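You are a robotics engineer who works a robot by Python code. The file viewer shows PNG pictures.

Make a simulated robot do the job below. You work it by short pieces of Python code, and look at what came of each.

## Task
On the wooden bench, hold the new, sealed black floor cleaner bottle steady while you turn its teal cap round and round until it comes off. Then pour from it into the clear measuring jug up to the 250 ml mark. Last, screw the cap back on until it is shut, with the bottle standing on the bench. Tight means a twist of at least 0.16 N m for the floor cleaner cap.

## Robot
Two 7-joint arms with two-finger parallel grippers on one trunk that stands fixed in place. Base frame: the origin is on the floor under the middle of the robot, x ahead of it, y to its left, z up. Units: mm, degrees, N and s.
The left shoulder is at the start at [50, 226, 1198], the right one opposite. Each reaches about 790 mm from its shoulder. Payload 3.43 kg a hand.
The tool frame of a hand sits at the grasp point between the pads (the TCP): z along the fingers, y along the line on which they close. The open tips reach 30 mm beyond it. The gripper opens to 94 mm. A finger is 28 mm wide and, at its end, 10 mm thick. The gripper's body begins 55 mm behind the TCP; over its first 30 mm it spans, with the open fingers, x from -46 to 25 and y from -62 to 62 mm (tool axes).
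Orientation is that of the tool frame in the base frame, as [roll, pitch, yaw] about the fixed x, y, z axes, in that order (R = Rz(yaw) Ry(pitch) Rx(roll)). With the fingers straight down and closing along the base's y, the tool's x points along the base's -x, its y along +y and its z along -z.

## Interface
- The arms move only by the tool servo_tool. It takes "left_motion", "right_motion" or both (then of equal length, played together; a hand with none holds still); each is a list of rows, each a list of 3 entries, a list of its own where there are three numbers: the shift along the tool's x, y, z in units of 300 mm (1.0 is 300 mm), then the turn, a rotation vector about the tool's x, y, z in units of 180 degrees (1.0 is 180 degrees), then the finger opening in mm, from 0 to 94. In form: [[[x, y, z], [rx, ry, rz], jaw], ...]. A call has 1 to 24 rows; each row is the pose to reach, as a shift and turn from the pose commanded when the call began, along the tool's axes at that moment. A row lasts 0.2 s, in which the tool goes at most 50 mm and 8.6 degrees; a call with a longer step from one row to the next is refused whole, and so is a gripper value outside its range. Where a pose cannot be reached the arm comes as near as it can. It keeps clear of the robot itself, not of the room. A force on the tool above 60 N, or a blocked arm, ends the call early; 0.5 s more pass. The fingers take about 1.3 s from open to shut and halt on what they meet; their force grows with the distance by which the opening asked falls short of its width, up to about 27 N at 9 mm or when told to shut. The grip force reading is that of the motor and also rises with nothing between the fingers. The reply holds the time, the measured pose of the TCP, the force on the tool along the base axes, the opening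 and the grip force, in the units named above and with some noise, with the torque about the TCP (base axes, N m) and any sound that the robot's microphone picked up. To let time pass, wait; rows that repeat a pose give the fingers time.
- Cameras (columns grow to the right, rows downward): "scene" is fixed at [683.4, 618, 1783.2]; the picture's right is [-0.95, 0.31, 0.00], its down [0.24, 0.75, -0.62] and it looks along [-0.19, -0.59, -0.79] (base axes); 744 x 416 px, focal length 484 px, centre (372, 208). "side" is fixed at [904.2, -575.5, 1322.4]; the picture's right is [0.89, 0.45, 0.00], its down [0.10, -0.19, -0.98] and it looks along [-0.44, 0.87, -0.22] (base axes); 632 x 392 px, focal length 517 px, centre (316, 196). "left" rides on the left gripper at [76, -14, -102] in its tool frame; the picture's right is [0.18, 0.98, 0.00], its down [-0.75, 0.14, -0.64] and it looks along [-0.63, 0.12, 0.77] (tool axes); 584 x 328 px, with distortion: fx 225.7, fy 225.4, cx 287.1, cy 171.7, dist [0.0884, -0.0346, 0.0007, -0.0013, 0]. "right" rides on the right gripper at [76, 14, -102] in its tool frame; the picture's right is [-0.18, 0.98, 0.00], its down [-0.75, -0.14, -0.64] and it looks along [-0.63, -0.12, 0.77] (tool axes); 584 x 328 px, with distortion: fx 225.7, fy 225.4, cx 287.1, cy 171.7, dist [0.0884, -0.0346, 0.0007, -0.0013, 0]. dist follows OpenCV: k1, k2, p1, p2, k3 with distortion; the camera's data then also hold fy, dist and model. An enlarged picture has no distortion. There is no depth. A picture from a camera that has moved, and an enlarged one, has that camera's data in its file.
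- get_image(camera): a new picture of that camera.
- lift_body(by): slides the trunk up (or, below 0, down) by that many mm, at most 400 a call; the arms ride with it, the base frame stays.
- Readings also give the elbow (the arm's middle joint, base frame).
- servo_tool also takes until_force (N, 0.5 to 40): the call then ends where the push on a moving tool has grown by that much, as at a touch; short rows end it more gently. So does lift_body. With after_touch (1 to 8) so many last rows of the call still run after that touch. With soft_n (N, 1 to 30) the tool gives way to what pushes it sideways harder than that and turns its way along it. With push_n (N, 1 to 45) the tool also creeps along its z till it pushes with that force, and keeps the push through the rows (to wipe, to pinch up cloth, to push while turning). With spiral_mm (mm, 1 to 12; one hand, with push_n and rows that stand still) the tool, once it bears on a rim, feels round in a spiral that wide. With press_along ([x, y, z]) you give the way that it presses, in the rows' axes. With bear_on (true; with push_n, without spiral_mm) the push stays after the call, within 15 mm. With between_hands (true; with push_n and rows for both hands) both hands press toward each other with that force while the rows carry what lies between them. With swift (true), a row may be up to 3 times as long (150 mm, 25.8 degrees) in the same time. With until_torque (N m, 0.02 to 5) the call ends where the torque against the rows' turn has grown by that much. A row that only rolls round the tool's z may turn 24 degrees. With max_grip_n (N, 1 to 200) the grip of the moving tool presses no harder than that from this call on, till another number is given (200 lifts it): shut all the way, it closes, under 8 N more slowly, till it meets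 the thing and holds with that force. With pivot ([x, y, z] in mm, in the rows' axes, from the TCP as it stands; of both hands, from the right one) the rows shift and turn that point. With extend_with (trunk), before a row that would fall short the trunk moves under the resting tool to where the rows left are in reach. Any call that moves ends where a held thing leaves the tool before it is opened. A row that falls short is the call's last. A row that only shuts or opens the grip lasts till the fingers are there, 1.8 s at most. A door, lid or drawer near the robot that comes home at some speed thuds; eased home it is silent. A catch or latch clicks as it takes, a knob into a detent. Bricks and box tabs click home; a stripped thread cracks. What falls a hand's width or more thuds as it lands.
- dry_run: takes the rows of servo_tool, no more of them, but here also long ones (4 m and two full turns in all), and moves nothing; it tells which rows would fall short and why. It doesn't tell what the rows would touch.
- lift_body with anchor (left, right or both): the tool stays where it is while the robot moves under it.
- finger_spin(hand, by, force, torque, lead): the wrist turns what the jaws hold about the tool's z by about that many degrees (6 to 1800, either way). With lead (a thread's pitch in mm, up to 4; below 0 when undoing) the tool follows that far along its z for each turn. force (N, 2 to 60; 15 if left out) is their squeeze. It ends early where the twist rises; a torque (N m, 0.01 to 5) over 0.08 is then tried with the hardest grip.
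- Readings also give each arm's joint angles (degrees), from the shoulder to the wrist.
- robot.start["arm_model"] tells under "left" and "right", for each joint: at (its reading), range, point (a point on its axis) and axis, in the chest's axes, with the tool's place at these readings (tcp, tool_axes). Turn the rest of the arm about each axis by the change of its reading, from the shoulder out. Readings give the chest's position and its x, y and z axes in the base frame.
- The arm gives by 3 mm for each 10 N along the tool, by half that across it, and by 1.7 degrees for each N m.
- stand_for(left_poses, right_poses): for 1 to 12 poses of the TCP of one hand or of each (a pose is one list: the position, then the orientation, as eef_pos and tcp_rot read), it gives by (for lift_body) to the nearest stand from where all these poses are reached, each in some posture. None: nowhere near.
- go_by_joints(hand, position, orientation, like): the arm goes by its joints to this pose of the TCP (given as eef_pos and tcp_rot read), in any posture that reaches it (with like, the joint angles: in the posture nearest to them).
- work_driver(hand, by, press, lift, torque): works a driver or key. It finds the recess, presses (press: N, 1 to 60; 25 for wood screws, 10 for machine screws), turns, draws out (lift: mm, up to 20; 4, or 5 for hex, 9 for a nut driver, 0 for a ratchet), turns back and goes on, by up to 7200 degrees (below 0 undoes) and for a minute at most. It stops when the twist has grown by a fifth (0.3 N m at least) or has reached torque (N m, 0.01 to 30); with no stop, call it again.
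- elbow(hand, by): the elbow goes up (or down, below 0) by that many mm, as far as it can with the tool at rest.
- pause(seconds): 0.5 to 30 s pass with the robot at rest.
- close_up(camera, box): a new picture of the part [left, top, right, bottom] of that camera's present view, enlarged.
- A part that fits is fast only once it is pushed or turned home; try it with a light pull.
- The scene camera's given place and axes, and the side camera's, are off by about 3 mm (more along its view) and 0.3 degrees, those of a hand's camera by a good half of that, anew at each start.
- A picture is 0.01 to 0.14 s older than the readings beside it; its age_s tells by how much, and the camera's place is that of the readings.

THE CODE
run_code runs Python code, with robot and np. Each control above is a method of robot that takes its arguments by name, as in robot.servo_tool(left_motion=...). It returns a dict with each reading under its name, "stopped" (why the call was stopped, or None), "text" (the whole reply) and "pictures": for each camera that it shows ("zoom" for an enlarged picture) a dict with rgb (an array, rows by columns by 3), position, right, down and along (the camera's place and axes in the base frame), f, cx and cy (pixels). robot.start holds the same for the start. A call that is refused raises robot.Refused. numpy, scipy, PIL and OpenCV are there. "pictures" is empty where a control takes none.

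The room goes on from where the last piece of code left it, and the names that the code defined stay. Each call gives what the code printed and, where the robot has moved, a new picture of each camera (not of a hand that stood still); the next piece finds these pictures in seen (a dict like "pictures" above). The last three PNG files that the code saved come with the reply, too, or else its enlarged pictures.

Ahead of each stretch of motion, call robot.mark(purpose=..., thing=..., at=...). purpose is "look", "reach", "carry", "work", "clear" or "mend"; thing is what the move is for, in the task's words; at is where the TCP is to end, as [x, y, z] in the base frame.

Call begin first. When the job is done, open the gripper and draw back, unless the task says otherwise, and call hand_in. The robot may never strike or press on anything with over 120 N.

Request:
begin()

```text
The code runs in /workdir/runs/start0.
clock: 0.0
left_eef_pos: [355.6, 203.6, 1373.8]
left_tcp_rot: [-179.9, 0.1, -179.9]
left_contact_force: [-0.4, -0.2, -0.1]
left_torque: [-0.01, 0.0, 0.03]
left_grip_width: 94.2
left_gripper_force: 0.1
left_joint angles: [153.4, 35.7, -110.8, 82.1, -41.8, 115.2, -132.0]
left_elbow: [171.1, 387.6, 1426.3]
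right_eef_pos: [400.7, -85.4, 1295.1]
right_tcp_rot: [179.9, 0.0, 179.9]
right_contact_force: [-0.2, 0.5, -0.5]
right_torque: [0.0, -0.04, -0.01]
right_grip_width: 93.9
right_gripper_force: 0.1
right_joint angles: [130.6, 23.5, -92.0, 83.0, -53.7, 107.7, -115.3]
right_elbow: [269.5, -328.5, 1383.8]
trunk travel left (down, up): [-226.0, 41.0]
chest position: [-0.9, 0.3, 1197.9]
chest axes: [[1.0, 0.0004, 0.0], [-0.0004, 1.0, 0.0], [0.0, 0.0, 1.0]]
at 0 s; pictures: scene, right, left, side
```

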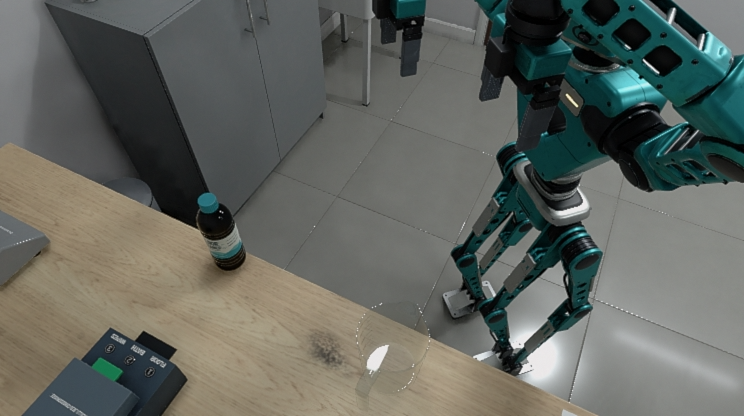

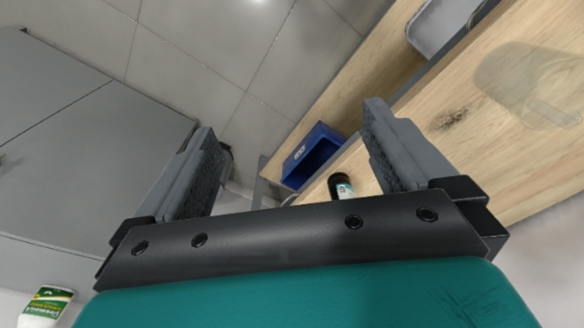

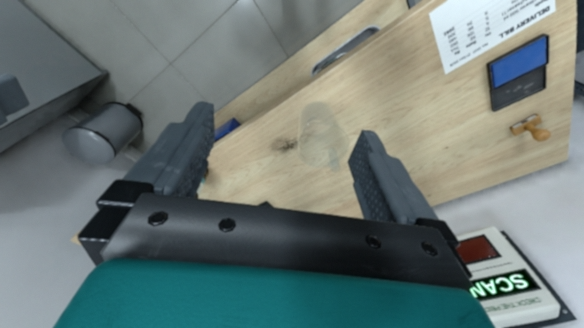

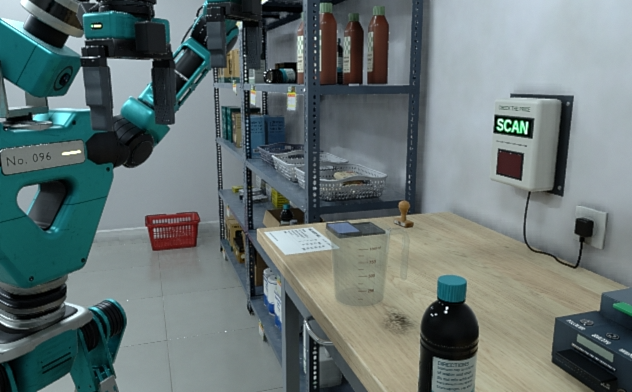

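```python
import cv2, json
from PIL import Image
S=robot.start
print(S.keys())
for k,v in S['pictures'].items():
    print(k,{a:(b if a!='rgb' else b.shape) for a,b in v.items()})
print(S['arm_model'])
z1=robot.close_up(camera='scene',box=[170,175,280,285])['pictures']['zoom']
z2=robot.close_up(camera='scene',box=[330,285,450,405])['pictures']['zoom']
z3=robot.close_up(camera='side',box=[310,205,425,320])['pictures']['zoom']
print({a:(b if a!='rgb' else b.shape) for a,b in z1.items()})
```

```text
dict_keys(['stopped', 'text', 'clock', 'left_eef_pos', 'left_tcp_rot', 'left_contact_force', 'left_torque', 'left_grip_width', 'left_gripper_force', 'left_joint angles', 'left_elbow', 'right_eef_pos', 'right_tcp_rot', 'right_contact_force', 'right_torque', 'right_grip_width', 'right_gripper_force', 'right_joint angles', 'right_elbow', 'trunk travel left (down, up)', 'chest position', 'chest axes', 'pictures', 'arm_model'])
scene {'position': array([ 683.4,  618. , 1783.2]), 'right': array([-0.9503,  0.3113,  0.    ]), 'down': array([ 0.2444,  0.7462, -0.6192]), 'along': array([-0.1928, -0.5885, -0.7852]), 'f': 484.4, 'cx': 372.0, 'cy': 208.0, 'age_s': 0.054, 'rgb': (416, 744, 3)}
right {'position': array([ 324.2,  -70. , 1397. ]), 'right': array([0.1844, 0.9829, 0.0022]), 'down': array([ 0.752 , -0.1425,  0.6435]), 'along': array([ 0.6328, -0.117 , -0.7654]), 'f': 225.7, 'cx': 287.1, 'cy': 171.7, 'fy': 225.4, 'dist': array([ 0.0884, -0.0346,  0.0007, -0.0013,  0.    ]), 'model': 'radial', 'age_s': 0.047, 'rgb': (328, 584, 3)}
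left {'position': array([ 278.6,  191.3, 1476.4]), 'right': array([-1.851e-01,  9.827e-01,  6.000e-04]), 'down': array([0.752 , 0.1412, 0.6439]), 'along': array([ 0.6326,  0.1195, -0.7652]), 'f': 225.7, 'cx': 287.1, 'cy': 171.7, 'fy': 225.4, 'dist': array([ 0.0884, -0.0346,  0.0007, -0.0013,  0.    ]), 'model': 'radial', 'age_s': 0.049, 'rgb': (328, 584, 3)}
side {'position': array([ 904.2, -575.5, 1322.4]), 'right': array([0.8934, 0.4492, 0.    ]), 'down': array([ 0.0973, -0.1935, -0.9763]), 'along': array([-0.4386,  0.8722, -0.2166]), 'f': 516.9, 'cx': 316.0, 'cy': 196.0, 'age_s': 0.025, 'rgb': (392, 632, 3)}
{'left': {'at': [153.44, 35.75, -110.81, 82.15, -41.83, 115.16, -132.02], 'range': [[-66.0, 170.0], [-23.0, 147.0], [-147.0, 147.0], [2.0, 144.0], [-164.0, 164.0], [-115.0, 115.0], [-172.0, 172.0]], 'point': [[50.0, 161.2, 0.0], [50.0, 225.6, 0.0], [83.1, 278.9, 66.2], [171.5, 387.9, 227.1], [234.2, 338.4, 280.7], [355.4, 204.1, 365.8], [355.4, 204.1, 310.8]], 'axis': [[0.0, -1.0, 0.0], [-0.8945, 0.0, 0.4472], [-0.3629, -0.5842, -0.7259], [0.7433, 0.2883, -0.6037], [-0.6063, 0.6717, -0.4257], [0.7424, 0.67, -0.0002], [-0.0002, 0.0006, 1.0]], 'slides': [False, False, False, False, False, False, False], 'tcp': [355.4, 204.0, 175.8], 'tool_axes': [[-1.0, -0.0007, -0.0002], [-0.0007, 1.0, -0.0006], [0.0002, -0.0006, -1.0]]}, 'right': {'at': [130.62, 23.54, -91.96, 82.97, -53.72, 107.7, -115.3], 'range': [[-66.0, 170.0], [-23.0, 147.0], [-147.0, 147.0], [2.0, 144.0], [-164.0, 164.0], [-115.0, 115.0], [-172.0, 172.0]], 'point': [[50.0, -161.2, 0.0], [50.0, -225.6, 0.0], [113.4, -262.0, 54.4], [267.9, -328.6, 186.0], [319.3, -257.9, 226.0], [400.9, -85.8, 287.0], [400.9, -85.8, 232.0]], 'axis': [[0.0, -1.0, 0.0], [0.651, 0.0, -0.759], [0.6959, -0.3994, 0.5969], [-0.6403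, 0.0313, 0.7675], [0.408, 0.8605, 0.3052], [-0.9035, 0.4285, -0.0002], [0.0007, 0.001, -1.0]], 'slides': [False, False, False, False, False, False, False], 'tcp': [401.0, -85.7, 97.0], 'tool_axes': [[-1.0, 0.0012, -0.0007], [0.0012, 1.0, 0.001], [0.0007, 0.001, -1.0]]}}
{'position': array([ 683.4,  618. , 1783.2]), 'right': array([-0.9503,  0.3113,  0.    ]), 'down': array([ 0.2444,  0.7462, -0.6192]), 'along': array([-0.1928, -0.5885, -0.7852]), 'f': 1831.7, 'cx': 927.9, 'cy': 124.8, 'age_s': 0.054, 'rgb': (416, 744, 3)}
at 0 s; pictures: 002_zoom.png, 003_zoom.png, 004_zoom.png
```

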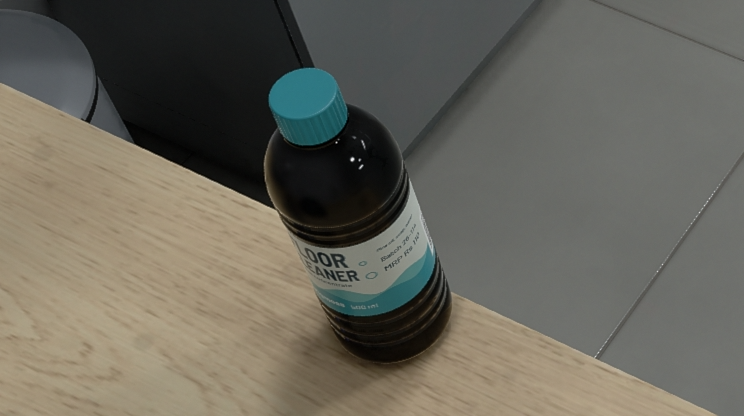

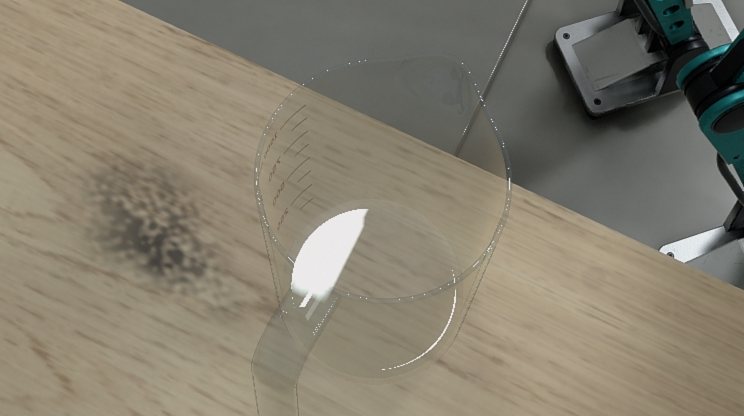

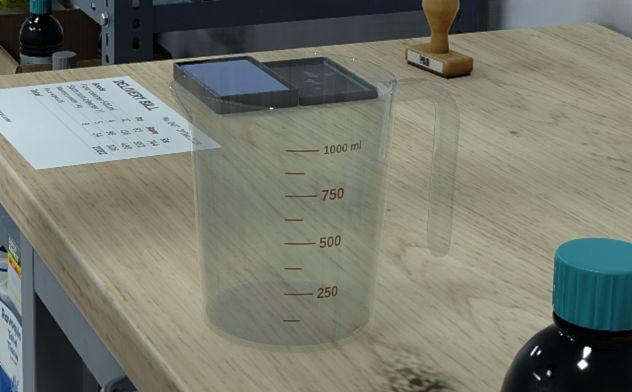

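```python
z4=robot.close_up(camera='side',box=[390,265,510,392])['pictures']['zoom']
z5=robot.close_up(camera='right',box=[300,150,390,215])['pictures']['zoom']
z6=robot.close_up(camera='right',box=[450,20,584,150])['pictures']['zoom']
for z in (z1,z2,z3,z4,z5,z6): print({a:(b if a!='rgb' else b.shape) for a,b in z.items()})
```

```text
{'position': array([ 683.4,  618. , 1783.2]), 'right': array([-0.9503,  0.3113,  0.    ]), 'down': array([ 0.2444,  0.7462, -0.6192]), 'along': array([-0.1928, -0.5885, -0.7852]), 'f': 1831.7, 'cx': 927.9, 'cy': 124.8, 'age_s': 0.054, 'rgb': (416, 744, 3)}
{'position': array([ 683.4,  618. , 1783.2]), 'right': array([-0.9503,  0.3113,  0.    ]), 'down': array([ 0.2444,  0.7462, -0.6192]), 'along': array([-0.1928, -0.5885, -0.7852]), 'f': 1679.1, 'cx': 309.6, 'cy': -266.9, 'age_s': 0.054, 'rgb': (416, 744, 3)}
{'position': array([ 904.2, -575.5, 1322.4]), 'right': array([0.8934, 0.4492, 0.    ]), 'down': array([ 0.0973, -0.1935, -0.9763]), 'along': array([-0.4386,  0.8722, -0.2166]), 'f': 1761.8, 'cx': 140.5, 'cy': -30.7, 'age_s': 0.025, 'rgb': (392, 632, 3)}
{'position': array([ 904.2, -575.5, 1322.4]), 'right': array([0.8934, 0.4492, 0.    ]), 'down': array([ 0.0973, -0.1935, -0.9763]), 'along': array([-0.4386,  0.8722, -0.2166]), 'f': 1595.4, 'cx': -97.6, 'cy': -213.0, 'age_s': 0.025, 'rgb': (392, 632, 3)}
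{'position': array([ 324.2,  -70. , 1397. ]), 'right': array([0.1844, 0.9829, 0.0022]), 'down': array([ 0.752 , -0.1425,  0.6435]), 'along': array([ 0.6328, -0.117 , -0.7654]), 'f': 1137.9, 'cx': 3.8, 'cy': 109.2, 'age_s': 0.047, 'rgb': (327, 584, 3)}
{'position': array([ 324.2,  -70. , 1397. ]), 'right': array([0.1844, 0.9829, 0.0022]), 'down': array([ 0.752 , -0.1425,  0.6435]), 'along': array([ 0.6328, -0.117 , -0.7654]), 'f': 582.3, 'cx': -193.7, 'cy': 381.0, 'age_s': 0.047, 'rgb': (327, 584, 3)}
at 0 s; pictures: 005_zoom.png, 006_zoom.png, 007_zoom.png
```

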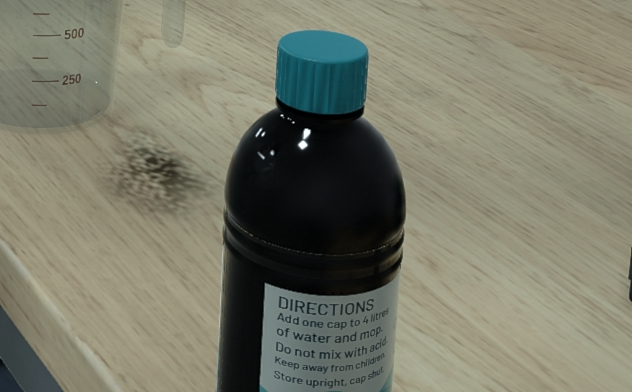

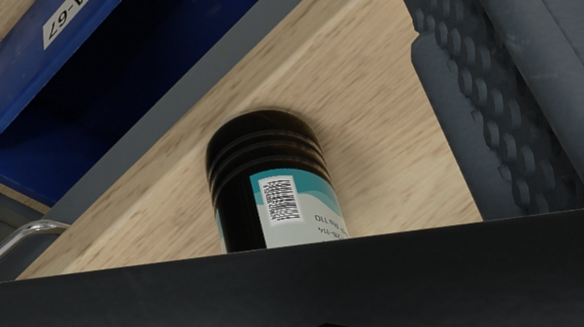

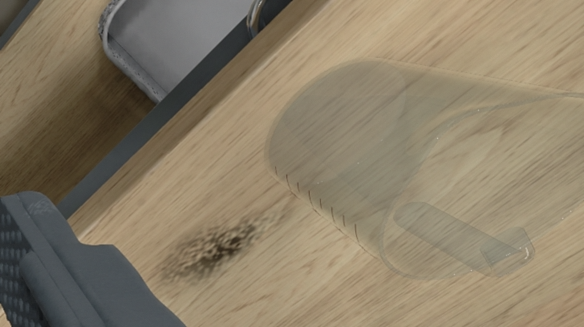

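```python
np.set_printoptions(precision=2,suppress=True,linewidth=160)
def ray(c,u,v):
    if 'dist' in c:
        K=np.array([[c['f'],0,c['cx']],[0,c['fy'],c['cy']],[0,0,1]])
        p=cv2.undistortPoints(np.array([[[u,v]]],float),K,np.array(c['dist']))[0,0]; x,y=p
    else:
        x=(u-c['cx'])/c['f']; y=(v-c['cy'])/c['f']
    d=c['along']+x*c['right']+y*c['down']
    return np.array(c['position'],float),d/np.linalg.norm(d)
def tri(*obs):
    A=np.zeros((3,3));b=np.zeros(3);rs=[]
    for c,u,v in obs:
        o,d=ray(c,u,v);M=np.eye(3)-np.outer(d,d);A+=M;b+=M@o;rs.append((o,M))
    p=np.linalg.solve(A,b)
    return p,[round(float(np.linalg.norm(M@(p-o))),1) for o,M in rs]
def onz(c,u,v,z):
    o,d=ray(c,u,v);return o+d*(z-o[2])/d[2]
def proj(c,P):
    P=np.atleast_2d(P)-c['position']
    x=P@c['right']/(P@c['along']);y=P@c['down']/(P@c['along'])
    if 'dist' in c:
        k1,k2,p1,p2,k3=c['dist'];r=x*x+y*y;s=1+k1*r+k2*r*r
        x,y=x*s+2*p1*x*y+p2*(r+2*x*x),y*s+p1*(r+2*y*y)+2*p2*x*y
    return np.c_[c['cx']+c['f']*x,c['cy']+c.get('fy',c['f'])*y]
P0=S['pictures']
print('cap top',tri((z1,304,94),(z4,322.5,47)))
print('stain',tri((z2,152,229),(z4,152,170),(z6,224,248)))
print('jug bottom',tri((z2,372,290),(z3,287,312)))
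print('jug top',tri((z2,383,180),(z3,288,83)))
print('250',tri((z3,298,294),(z2,297,204)))
```

```text
cap top (array([ 794.11,   -6.24, 1099.44]), [1.2, 1.2])
stain (array([649.15, 260.91, 903.87]), [6.7, 2.8, 6.3])
jug bottom (array([550.31, 324.31, 902.63]), [2.4, 2.4])
jug top (array([ 548.76,  323.34, 1041.83]), [2.6, 2.6])
250 (array([576.04, 279.24, 935.4 ]), [3.9, 3.9])
at 0 s; pictures: none, as the robot has not moved
```

```python
sc=P0['scene'];sd=P0['side'];lf=P0['left'];rt=P0['right']
za=robot.close_up(camera='side',box=[245,200,375,280])['pictures']['zoom']
zb=robot.close_up(camera='left',box=[410,0,584,150])['pictures']['zoom']
zc=robot.close_up(camera='scene',box=[480,340,620,416])['pictures']['zoom']
for z in (900,):
    print([onz(sc,u,v,z) for u,v in [(10,143),(300,278),(598,415),(186,380),(110,328),(48,243)]])
    print([onz(sd,u,v,z) for u,v in [(257,229),(358,391),(450,212),(631,288)]])
```

```text
[array([1292.96, -540.88,  900.  ]), array([667.01,  85.93, 900.  ]), array([236.06, 513.35, 900.  ]), array([910.89, 228.65, 900.  ]), array([1042.61,   79.74,  900.  ]), array([1173.44, -172.47,  900.  ])]
[array([ 94.98, 648.97, 900.  ]), array([666.39,  28.01, 900.  ]), array([ 555.11, 1106.19,  900.  ]), array([1037.46,  627.22,  900.  ])]
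at 0 s; pictures: 008_zoom.png, 009_zoom.png, 010_zoom.png
```

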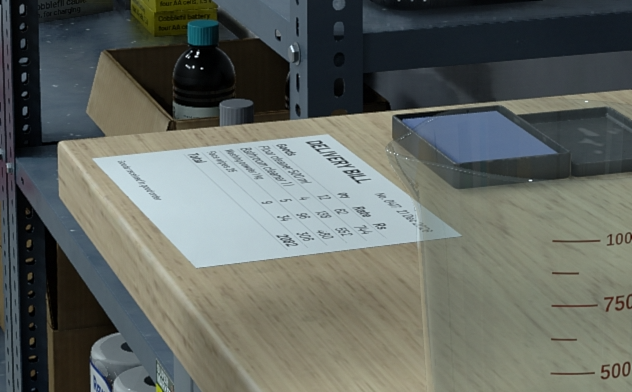

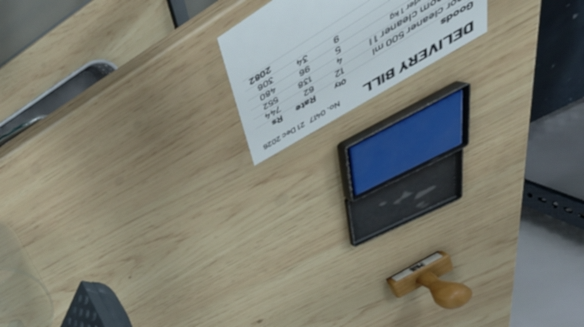

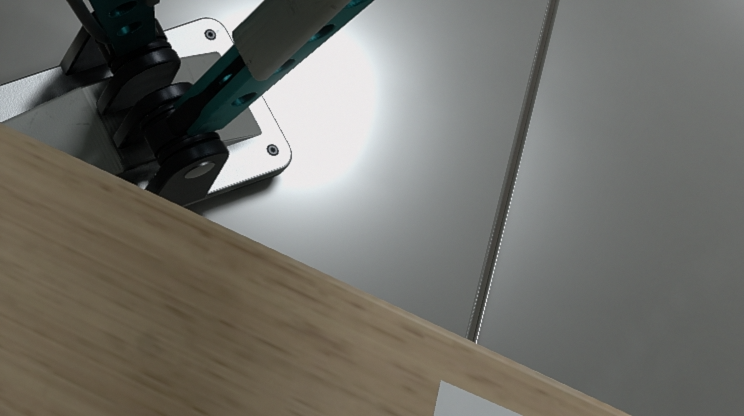

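```python
print('paper c1',tri((za,196,267),(zb,217,37),(zc,441,380)))
print('paper c2',tri((za,461,237),(zb,254,166)))
print('paper c3',tri((za,329,134.5),(zb,486,31)))
from scipy.spatial.transform import Rotation as Rot
from scipy.optimize import least_squares
AM=S['arm_model']
def fk(h,q,chest=np.array([-0.9,0.3,1197.9]),pts=False):
    m=AM[h];R=np.eye(3);t=np.zeros(3);ps=[]
    for i in range(7):
        a=np.array(m['axis'][i]);a=a/np.linalg.norm(a);p=np.array(m['point'][i])
        ps.append(R@p+t+chest)
        th=np.radians(q[i]-m['at'][i]);K=np.array([[0,-a[2],a[1]],[a[2],0,-a[0]],[-a[1],a[0],0]])
        Ri=np.eye(3)+np.sin(th)*K+(1-np.cos(th))*K@K
        t=t+R@(p-Ri@p);R=R@Ri
    P=R@np.array(m['tcp'])+t+chest;Rt=R@np.array(m['tool_axes']).T
    return (P,Rt,np.array(ps)) if pts else (P,Rt)
for h in ('left','right'):
    print(h,fk(h,[0,0,0,2,0,0,0],pts=True))
    print(h,fk(h,[0,0,0,90,0,0,0],pts=True))
```

```text
paper c1 (array([286.39, 486.04, 900.23]), [1.6, 1.0, 2.1])
paper c2 (array([386.48, 594.05, 900.6 ]), [1.4, 1.4])
paper c3 (array([233.64, 736.54, 900.57]), [0.3, 0.3])
left (array([ 65.9 , 225.87, 409.72]), array([[-1.  ,  0.  ,  0.03],
       [ 0.  ,  1.  , -0.  ],
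       [-0.03, -0.  , -1.  ]]), array([[  49.1 ,  161.5 , 1197.9 ],
       [  49.1 ,  225.9 , 1197.9 ],
       [  49.09,  225.91, 1106.69],
       [  69.1 ,  225.9 ,  894.13],
       [  52.31,  225.91,  799.4 ],
       [  59.28,  225.91,  599.6 ],
       [  61.23,  225.89,  544.64]]))
left (array([553.1 , 225.92, 874.02]), array([[-0., -0.,  1.],
       [ 0.,  1.,  0.],
       [-1.,  0., -0.]]), array([[  49.1 ,  161.5 , 1197.9 ],
       [  49.1 ,  225.9 , 1197.9 ],
       [  49.09,  225.91, 1106.69],
       [  69.1 ,  225.9 ,  894.13],
       [ 163.18,  225.92,  874.04],
       [ 363.1 ,  225.94,  874.03],
       [ 418.1 ,  225.93,  874.05]]))
right (array([  66.09, -225.28,  409.71]), array([[-1.  ,  0.  ,  0.03],
       [ 0.  ,  1.  ,  0.  ],
       [-0.03,  0.  , -1.  ]]), array([[  49.1 , -160.9 , 1197.9 ],
       [  49.1 , -225.3 , 1197.9 ],
       [  49.12, -225.31, 1106.77],
       [  69.13, -225.29,  894.12],
       [  52.37, -225.29,  799.46],
       [  59.39, -225.27,  599.59],
       [  61.37, -225.27,  544.62]]))
right (array([ 553.14, -225.33,  874.18]), array([[ 0., -0.,  1.],
       [ 0.,  1.,  0.],
       [-1.,  0.,  0.]]), array([[  49.1 , -160.9 , 1197.9 ],
       [  49.1 , -225.3 , 1197.9 ],
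       [  49.12, -225.31, 1106.77],
       [  69.13, -225.29,  894.12],
       [ 163.14, -225.3 ,  874.07],
       [ 363.14, -225.29,  874.1 ],
       [ 418.14, -225.3 ,  874.17]]))
at 0 s; pictures: none, as the robot has not moved
```

```python
def circ(cx,cy,z,r,n=90):
    a=np.linspace(0,2*np.pi,n);return np.c_[cx+r*np.cos(a),cy+r*np.sin(a),np.full(n,z)]
def overlay(c,curves,name=None,s=2,gain=1.0):
    im=np.clip(255*(c['rgb']/255.)**(1/gain),0,255).astype(np.uint8)
    im=cv2.resize(np.ascontiguousarray(im),None,fx=s,fy=s,interpolation=cv2.INTER_CUBIC)
    for cu in curves:
        for p in proj(c,cu):
            cv2.circle(im,(int(round(p[0]*s)),int(round(p[1]*s))),1,(255,0,0),-1)
    if name: Image.fromarray(im).save(name)
    return im
bx,by=794.1,-6.2
cs=[circ(bx,by,1099.4,17),circ(bx,by,1080,17),circ(bx,by,1030,34),circ(bx,by,1000,34),circ(bx,by,950,34),circ(bx,by,900,34)]
overlay(z1,cs,'a.png',gain=1.5);overlay(z4,cs,'b.png',gain=1.5);overlay(z5,cs,'c.png',gain=1.5)
print([onz(z1,u,v,900) for u,v in [(0,83),(200,174),(500,311),(700,403)]])
print([onz(z5,u,v,900) for u,v in [(60,275),(350,5),(18,279),(297,0)]])
```

```text
[array([1007.58, -256.22,  900.  ]), array([ 894.23, -144.4 ,  900.  ]), array([739.68,   8.44, 900.  ]), array([645.79, 101.79, 900.  ])]
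[array([ 880.37, -136.03,  900.  ]), array([698.34,  47.72, 900.  ]), array([ 879.09, -163.56,  900.  ]), array([689.86,  20.15, 900.  ])]
at 0 s; pictures: a.png, b.png, c.png
```

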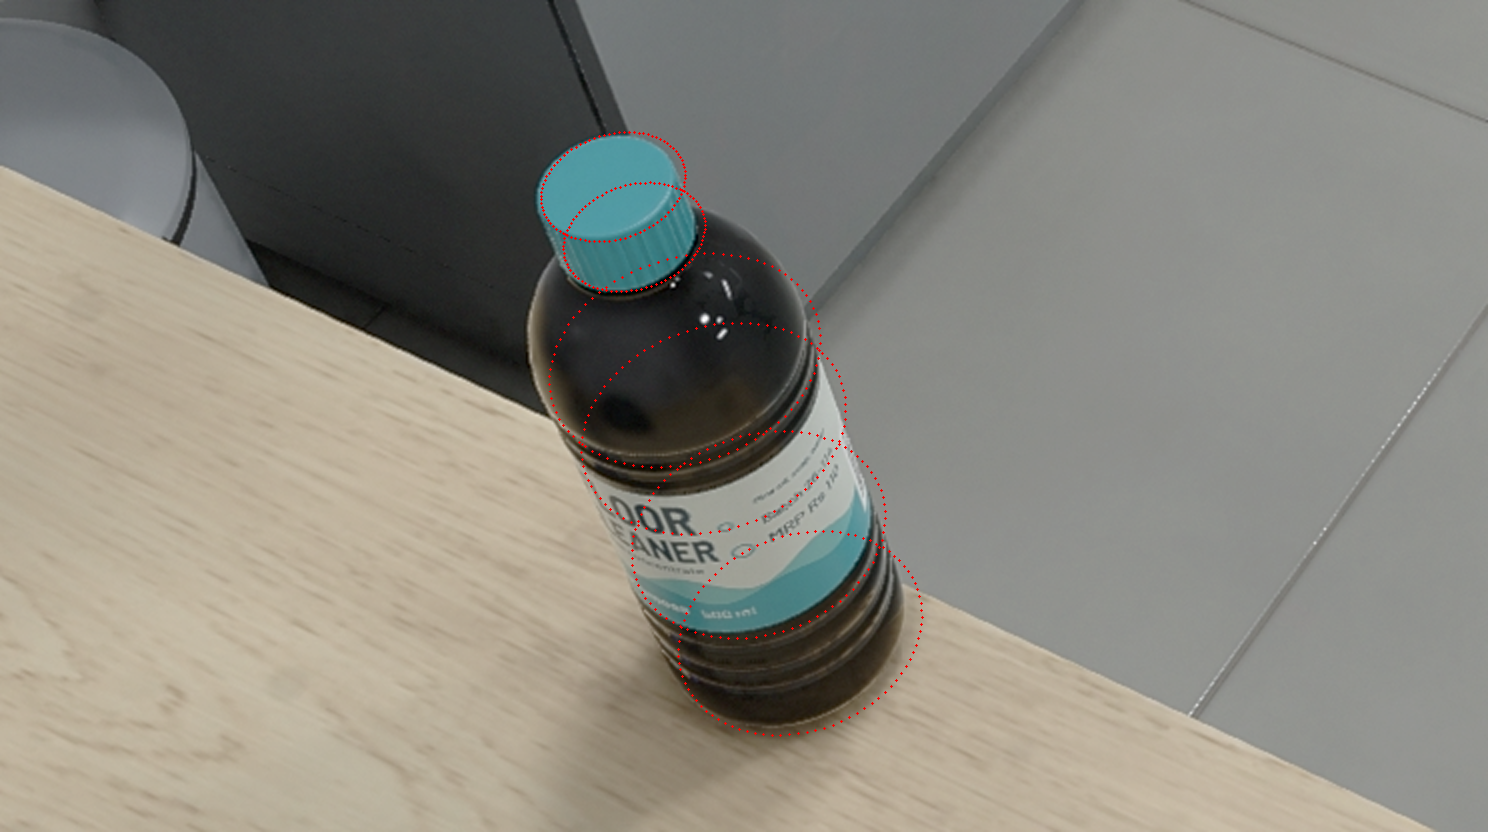

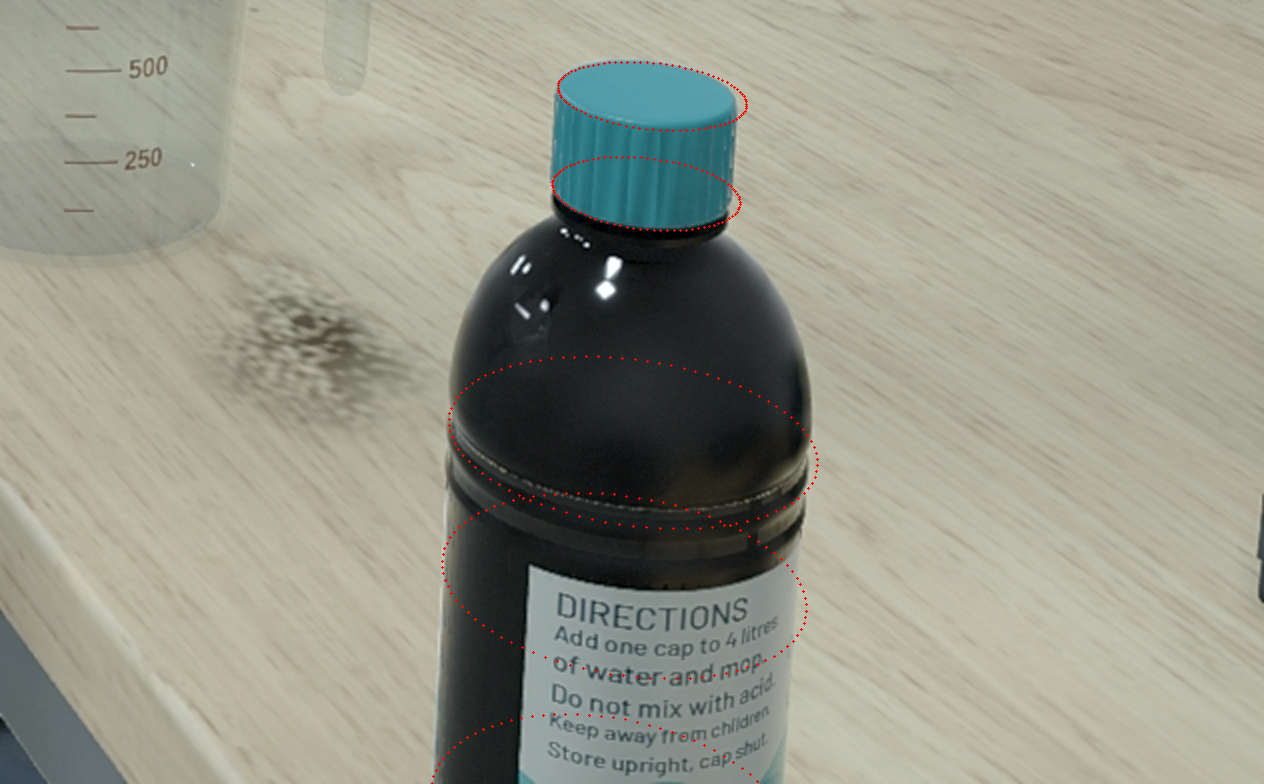

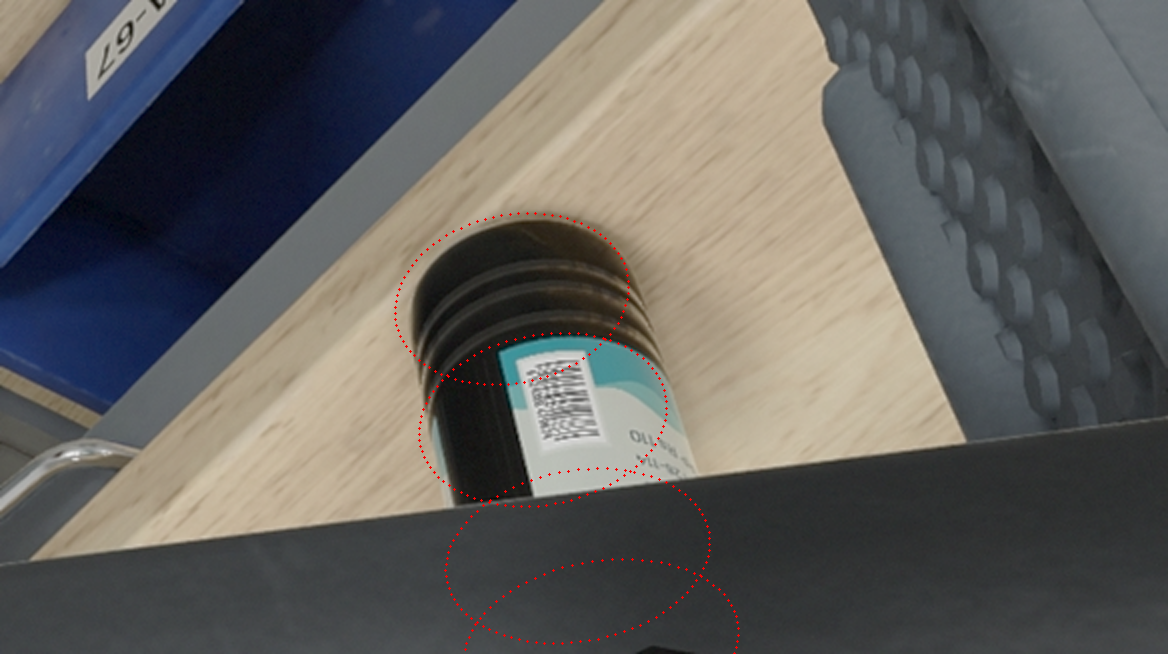

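```python
def Rz(a): return Rot.from_euler('z',a,degrees=True).as_matrix()
def rpy(R): return Rot.from_matrix(R).as_euler('xyz',degrees=True)
def Rm(e): return Rot.from_euler('xyz',e,degrees=True).as_matrix()
def side(az,roll=0):
    # fingers level along azimuth az, camera beneath; roll>0 tips the bottle's top to the left
    z=np.array([np.cos(np.radians(az)),np.sin(np.radians(az)),0]);x=np.array([0,0,-1.]);y=np.cross(z,x)
    return np.c_[x,y,z]@Rz(-roll)
def down(yaw=0): return Rz(yaw)@np.diag([-1.,1,-1])
print(-side(40,90)[:,0])
import warnings;warnings.filterwarnings('ignore')
def pose(P,R): return [float(v) for v in P]+[float(v) for v in rpy(R)]
G=np.array([794.5,-5.2,1000]);W=np.array([615,203,1000.])
for nm,kw in dict(g=dict(right_poses=[pose(G,side(16.5))]),
    g2=dict(right_poses=[pose(G,side(22))]),
    w=dict(right_poses=[pose(W,side(40))]),
    p=dict(right_poses=[pose([630,235,1040],side(42,55)),pose([630,235,1085],side(42,95))]),
    c=dict(left_poses=[pose([615,203,1108],down(0)),pose([615,203,1150],down(0))]),
    all=dict(right_poses=[pose(G,side(16.5)),pose(W,side(40)),pose([630,235,1085],side(42,95))],left_poses=[pose([615,203,1108],down(0)),pose([615,203,1140],down(0)),pose([450,400,1150],down(0))])).items():
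    try: print(nm,robot.stand_for(**kw)['text'])
    except Exception as e: print(nm,e)
```

```text
[-0.64  0.77  0.  ]
g by: None
g2 by: None
w by: -200.0
p by: -100.0
c by: None
all by: None
at 0 s; pictures: scene, side
```

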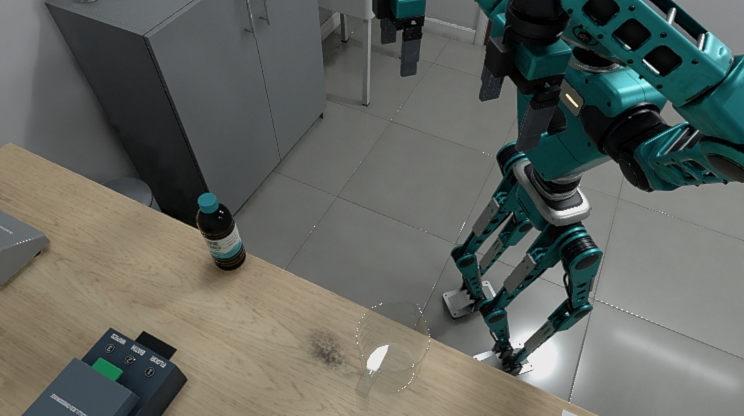

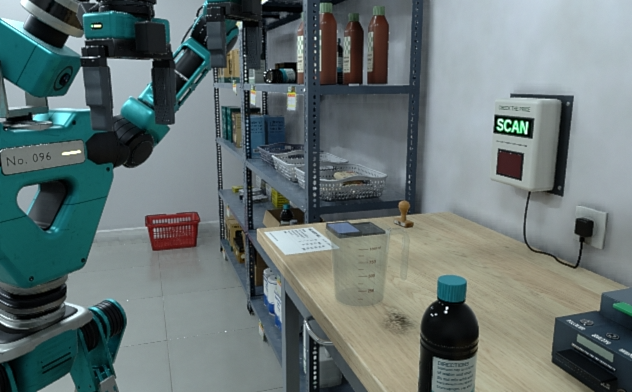

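```python
cur={h:(np.array(S[h+'_eef_pos'],float),Rm(S[h+'_tcp_rot'])) for h in ('left','right')}
def row(base,P,R,jaw):
    P0_,R0=base
    return [[float(v) for v in R0.T@(np.array(P,float)-P0_)/300],[float(v) for v in Rot.from_matrix(R0.T@R).as_rotvec(degrees=True)/180],float(jaw)]
def dry(h,poses):
    r=robot.dry_run(**{h+'_motion':[row(cur[h],P,R,94) for P,R in poses]});return r
u=side(16.5)[:,2];G2=G+[0,0,198]
r=dry('right',[(G2-u*d,side(16.5)) for d in (150,100,60,40,30,20,10,5,0,-5,-10)])
print(r['text']);print(r.keys())
r=dry('left',[([x,203,1108],down(0)) for x in (500,550,580,600,610,620,630,640)])
print(r['text'])
```

```text
right hand would fall short: row 1, 2, 3, 4, 5, 6, 7, 8, 9, 10, 11 (row 1: joint 5 at its end (1 is at the shoulder); short by 22.0 mm and 8.0 degrees; another posture of the arm reaches the last pose; with extend_with the robot looks for a place from which the rows are in reach)
dict_keys(['stopped', 'text', 'right hand would fall short', 'pictures'])
every row is in reach
at 0 s; pictures: scene, side
```

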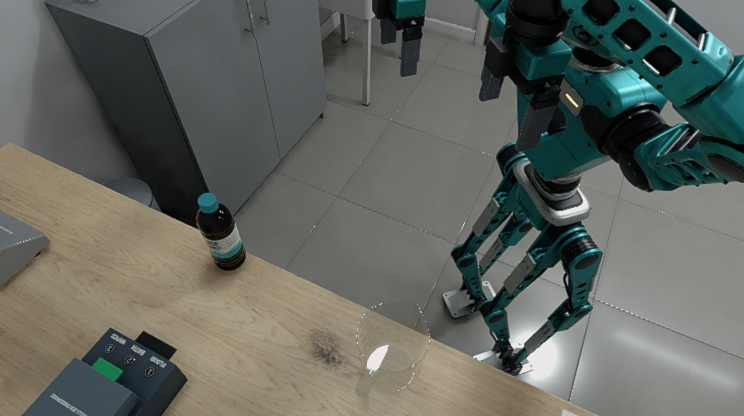

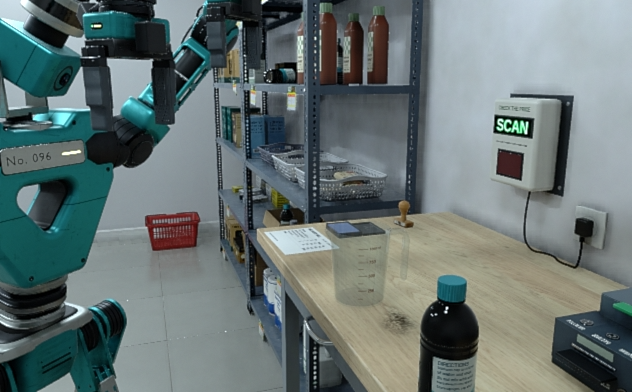

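```python
def chest(z): return np.array([-0.9,0.3,z])
def swivel(h,ps):
    s,e,w=ps[1],ps[3],ps[5];n=(w-s)/np.linalg.norm(w-s)
    d=np.array([0,0,-1.]);d=d-n*(d@n);d/=np.linalg.norm(d)
    o=np.cross(n,d)*(1 if h=='left' else -1)   # outward
    v=e-s
    return np.degrees(np.arctan2(v@o,v@d))
def ik(h,P,R,q0,cz,sw=None,wq=0.002):
    lo,hi=np.array(AM[h]['range']).T
    q0=np.clip(q0,lo+1e-3,hi-1e-3)
    def f(q):
        p,r,ps=fk(h,q,chest(cz),True)
        e=[p-P,Rot.from_matrix(r@R.T).as_rotvec(degrees=True)*3,wq*(q-q0)]
        if sw is not None:e.append([0.05*(swivel(h,ps)-sw)])
        return np.concatenate(e)
    s=least_squares(f,q0,bounds=(lo,hi))
    ps=fk(h,s.x,chest(cz),True)[2]
    return s.x,round(float(np.linalg.norm(s.fun[:6])),2),round(float(swivel(h,ps))),ps[3]
for h in cur: print(h,swivel(h,fk(h,S[h+'_joint angles'],pts=True)[2]))
for sw in (0,30,60,90):
    print('sw',sw)
    q=np.array([60,10,-sw,60,0,-30,0.])
    for nm,P,R,cz in [('pre',G-u*90,side(16.5),1060),('G',G,side(16.5),1060),('W',W,side(40),1060),('W',W,side(40),1150),('p55',[630,235,1040],side(42,55),1150),('p95',[630,235,1085],side(42,95),1150)]:
        o=ik('right',np.array(P),R,q,cz,sw);q=o[0];print(nm,cz,*o)
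for cz in (1060,1100,1150,1198):
    for z in (1108,1150):
        print(cz,z,*ik('left',np.array([615,203,z]),down(0),np.array(S['left_joint angles']),cz,120))
```

```text
left 109.89081885498763
right 105.49493659136695
sw 0
pre 1060 [ 45.47 -11.86 -11.45  74.25   0.13 -30.91  -0.1 ] 0.0 0 [ 274.21 -158.95  866.07]
G 1060 [ 69.93 -15.49  -5.58  27.39   0.39  -8.08  -0.38] 0.0 0 [ 330.43 -142.3   978.43]
W 1060 [ 47.48 -23.   -31.15  65.88   6.38 -26.54   3.23] 0.01 9 [263.81 -97.07 886.38]
W 1150 [ 40.13 -23.   -30.28  58.46  11.92 -13.7   -7.74] 0.0 4 [240.02 -97.31 950.36]
p55 1150 [ 53.43 -23.   -39.5   47.94   3.73 -12.15 -39.3 ] 0.03 20 [278.9  -94.88 998.77]
p95 1150 [ 56.83 -23.   -38.67  51.69   6.74 -18.38 -80.52] 0.03 21 [ 287.64  -95.09 1012.78]
sw 30
pre 1060 [ 52.45   4.36 -35.25  74.25  -6.38 -31.94  35.17] 0.0 30 [ 299.93 -236.88  887.84]
G 1060 [ 72.33  -8.99 -34.22  27.39 -18.04  -9.27  47.64] 0.0 30 [ 338.35 -166.7   985.26]
W 1060 [ 54.91 -14.25 -46.61  65.88   0.25 -25.85  29.6 ] 0.0 30 [ 295.   -136.42  904.06]
W 1150 [ 48.57 -13.55 -50.44  58.46 -18.31 -14.49  46.49] 0.0 30 [ 276.24 -139.12  966.52]
p55 1150 [ 56.55 -19.98 -47.96  47.92  -6.81 -12.26 -18.76] 0.0 30 [ 290.45 -107.52 1006.6 ]
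p95 1150 [ 59.66 -20.12 -45.86  51.67   2.67 -18.05 -67.65] 0.0 30 [ 298.06 -107.32 1020.44]
sw 60
pre 1060 [ 65.89  16.1  -61.92  74.25 -10.43 -34.71  68.29] 0.0 60 [ 323.83 -292.56  947.36]
G 1060 [ 77.55  -4.41 -62.83  27.39 -24.86 -12.02  84.19] 0.0 60 [ 345.5  -184.2  1003.94]
W 1060 [ 68.64  -5.81 -69.69  65.88  -8.21 -27.05  66.92] 0.0 60 [ 331.32 -175.89  957.06]
W 1150 [ 61.46  -6.92 -74.6   58.46 -34.03 -21.49  90.32] 0.0 60 [ 314.52 -169.54 1011.7 ]
p55 1150 [ 67.29 -14.07 -72.32  47.92 -27.12 -16.17  30.21] 0.0 60 [ 319.   -132.97 1043.62]
p95 1150 [ 70.93 -13.31 -69.82  51.67 -10.47 -19.   -25.48] 0.0 60 [ 326.67 -137.1  1061.35]
sw 90
pre 1060 [ 83.99  20.13 -91.88  74.25 -11.17 -38.23  98.63] 0.0 90 [ 339.53 -311.09 1028.78]
G 1060 [ 84.32  -2.88 -91.62  27.4  -23.13 -15.01 112.38] 0.0 90 [ 349.96 -190.08 1029.49]
W 1060 [ 84.44  -3.52 -93.89  65.88 -13.15 -30.22 100.97] 0.0 90 [ 349.53 -186.72 1029.4 ]
W 1150 [ 75.84  -6.17 -99.42  58.46 -33.63 -29.95 118.79] 0.0 90 [ 339.09 -173.02 1073.47]
p55 1150 [ 79.43 -12.96 -97.02  47.93 -30.87 -22.35  63.05] 0.0 90 [ 335.3  -137.81 1094.13]
p95 1150 [ 83.84 -11.53 -94.21  51.67 -17.88 -22.38  11.13] 0.0 90 [ 340.92 -145.03 1117.06]
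1060 1108 [ 114.15    2.85 -101.75   10.39  -75.47  109.26 -172.  ] 10.79 103 [ 328.51  221.46 1180.77]
1060 1150 [ 117.66    2.73  -97.75    9.88  -79.25  110.61 -172.  ] 23.13 99 [ 319.94  220.55 1198.9 ]
1100 1108 [ 111.71    3.08 -114.49   11.79  -63.04  106.43 -172.  ] 0.9 115 [ 334.91  224.05 1204.82]
1100 1150 [ 114.31    2.85 -101.47   10.36  -75.74  109.35 -172.  ] 11.34 102 [ 328.13  221.4  1221.64]
1150 1108 [ 112.52   11.53 -120.08   32.22  -57.4    96.09 -163.47] 0.0 120 [ 331.09  269.65 1256.05]
1150 1150 [ 112.48    4.77 -119.4    16.26  -57.86  104.26 -170.3 ] 0.0 120 [ 333.93  233.81 1257.19]
1198 1108 [ 109.97   14.84 -120.72   40.18  -58.51   89.48 -160.09] 0.0 120 [ 332.72  287.07 1290.16]
1198 1150 [ 112.29   12.08 -120.16   33.52  -57.49   95.18 -162.92] 0.0 120 [ 331.13  272.53 1302.7 ]
at 0 s; pictures: none, as the robot has not moved
```

```python
for nm,P,R in [('W1198',W,side(40)),('W1168',W+[0,0,30],side(40)),('W1168 az45',W+[0,0,30],side(45)),('p55',[630,235,1070],side(42,55)),('p95',[630,235,1115],side(42,95)),('G1068',G+[0,0,130],side(16.5)),('G1090',G+[0,0,108],side(16.5))]:
    print(nm,dry('right',[(P,R)])['text'])
jx,jy=549.5,323.8
cs=[circ(jx,jy,1041.8,57),circ(jx,jy,900,48),circ(jx,jy,937,50)]
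overlay(z2,cs,'a.png');overlay(z3,cs,'b.png');overlay(z6,cs,'c.png');
```

```text
W1198 right hand would fall short: row 1 (row 1: joint 5 at its end (1 is at the shoulder); short by 104.0 mm and 22.0 degrees; another posture of the arm reaches the last pose; with extend_with the robot looks for a place from which the rows are in reach)
W1168 right hand would fall short: row 1 (row 1: joint 5 at its end (1 is at the shoulder); short by 91.0 mm and 20.0 degrees; another posture of the arm reaches the last pose; with extend_with the robot looks for a place from which the rows are in reach)
W1168 az45 right hand would fall short: row 1 (row 1: joint 5 at its end (1 is at the shoulder); short by 90.0 mm and 19.0 degrees; another posture of the arm reaches the last pose; with extend_with the robot looks for a place from which the rows are in reach)
p55 right hand would fall short: row 1 (row 1: joint 5 at its end (1 is at the shoulder); short by 71.0 mm and 20.0 degrees; another posture of the arm reaches the last pose; with extend_with the robot looks for a place from which the rows are in reach)
p95 right hand would fall short: row 1 (row 1: joint 5 at its end (1 is at the shoulder); short by 56.0 mm and 19.0 degrees; another posture of the arm reaches the last pose; with extend_with the robot looks for a place from which the rows are in reach)
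G1068 right hand would fall short: row 1 (row 1: joint 5 at its end (1 is at the shoulder); short by 44.0 mm and 9.0 degrees; another posture of the arm reaches the last pose; with extend_with the robot looks for a place from which the rows are in reach)
G1090 right hand would fall short: row 1 (row 1: joint 5 at its end (1 is at the shoulder); short by 54.0 mm and 11.0 degrees; another posture of the arm reaches the last pose; with extend_with the robot looks for a place from which the rows are in reach)
at 0 s; pictures: scene, side, a.png, b.png, c.png
```

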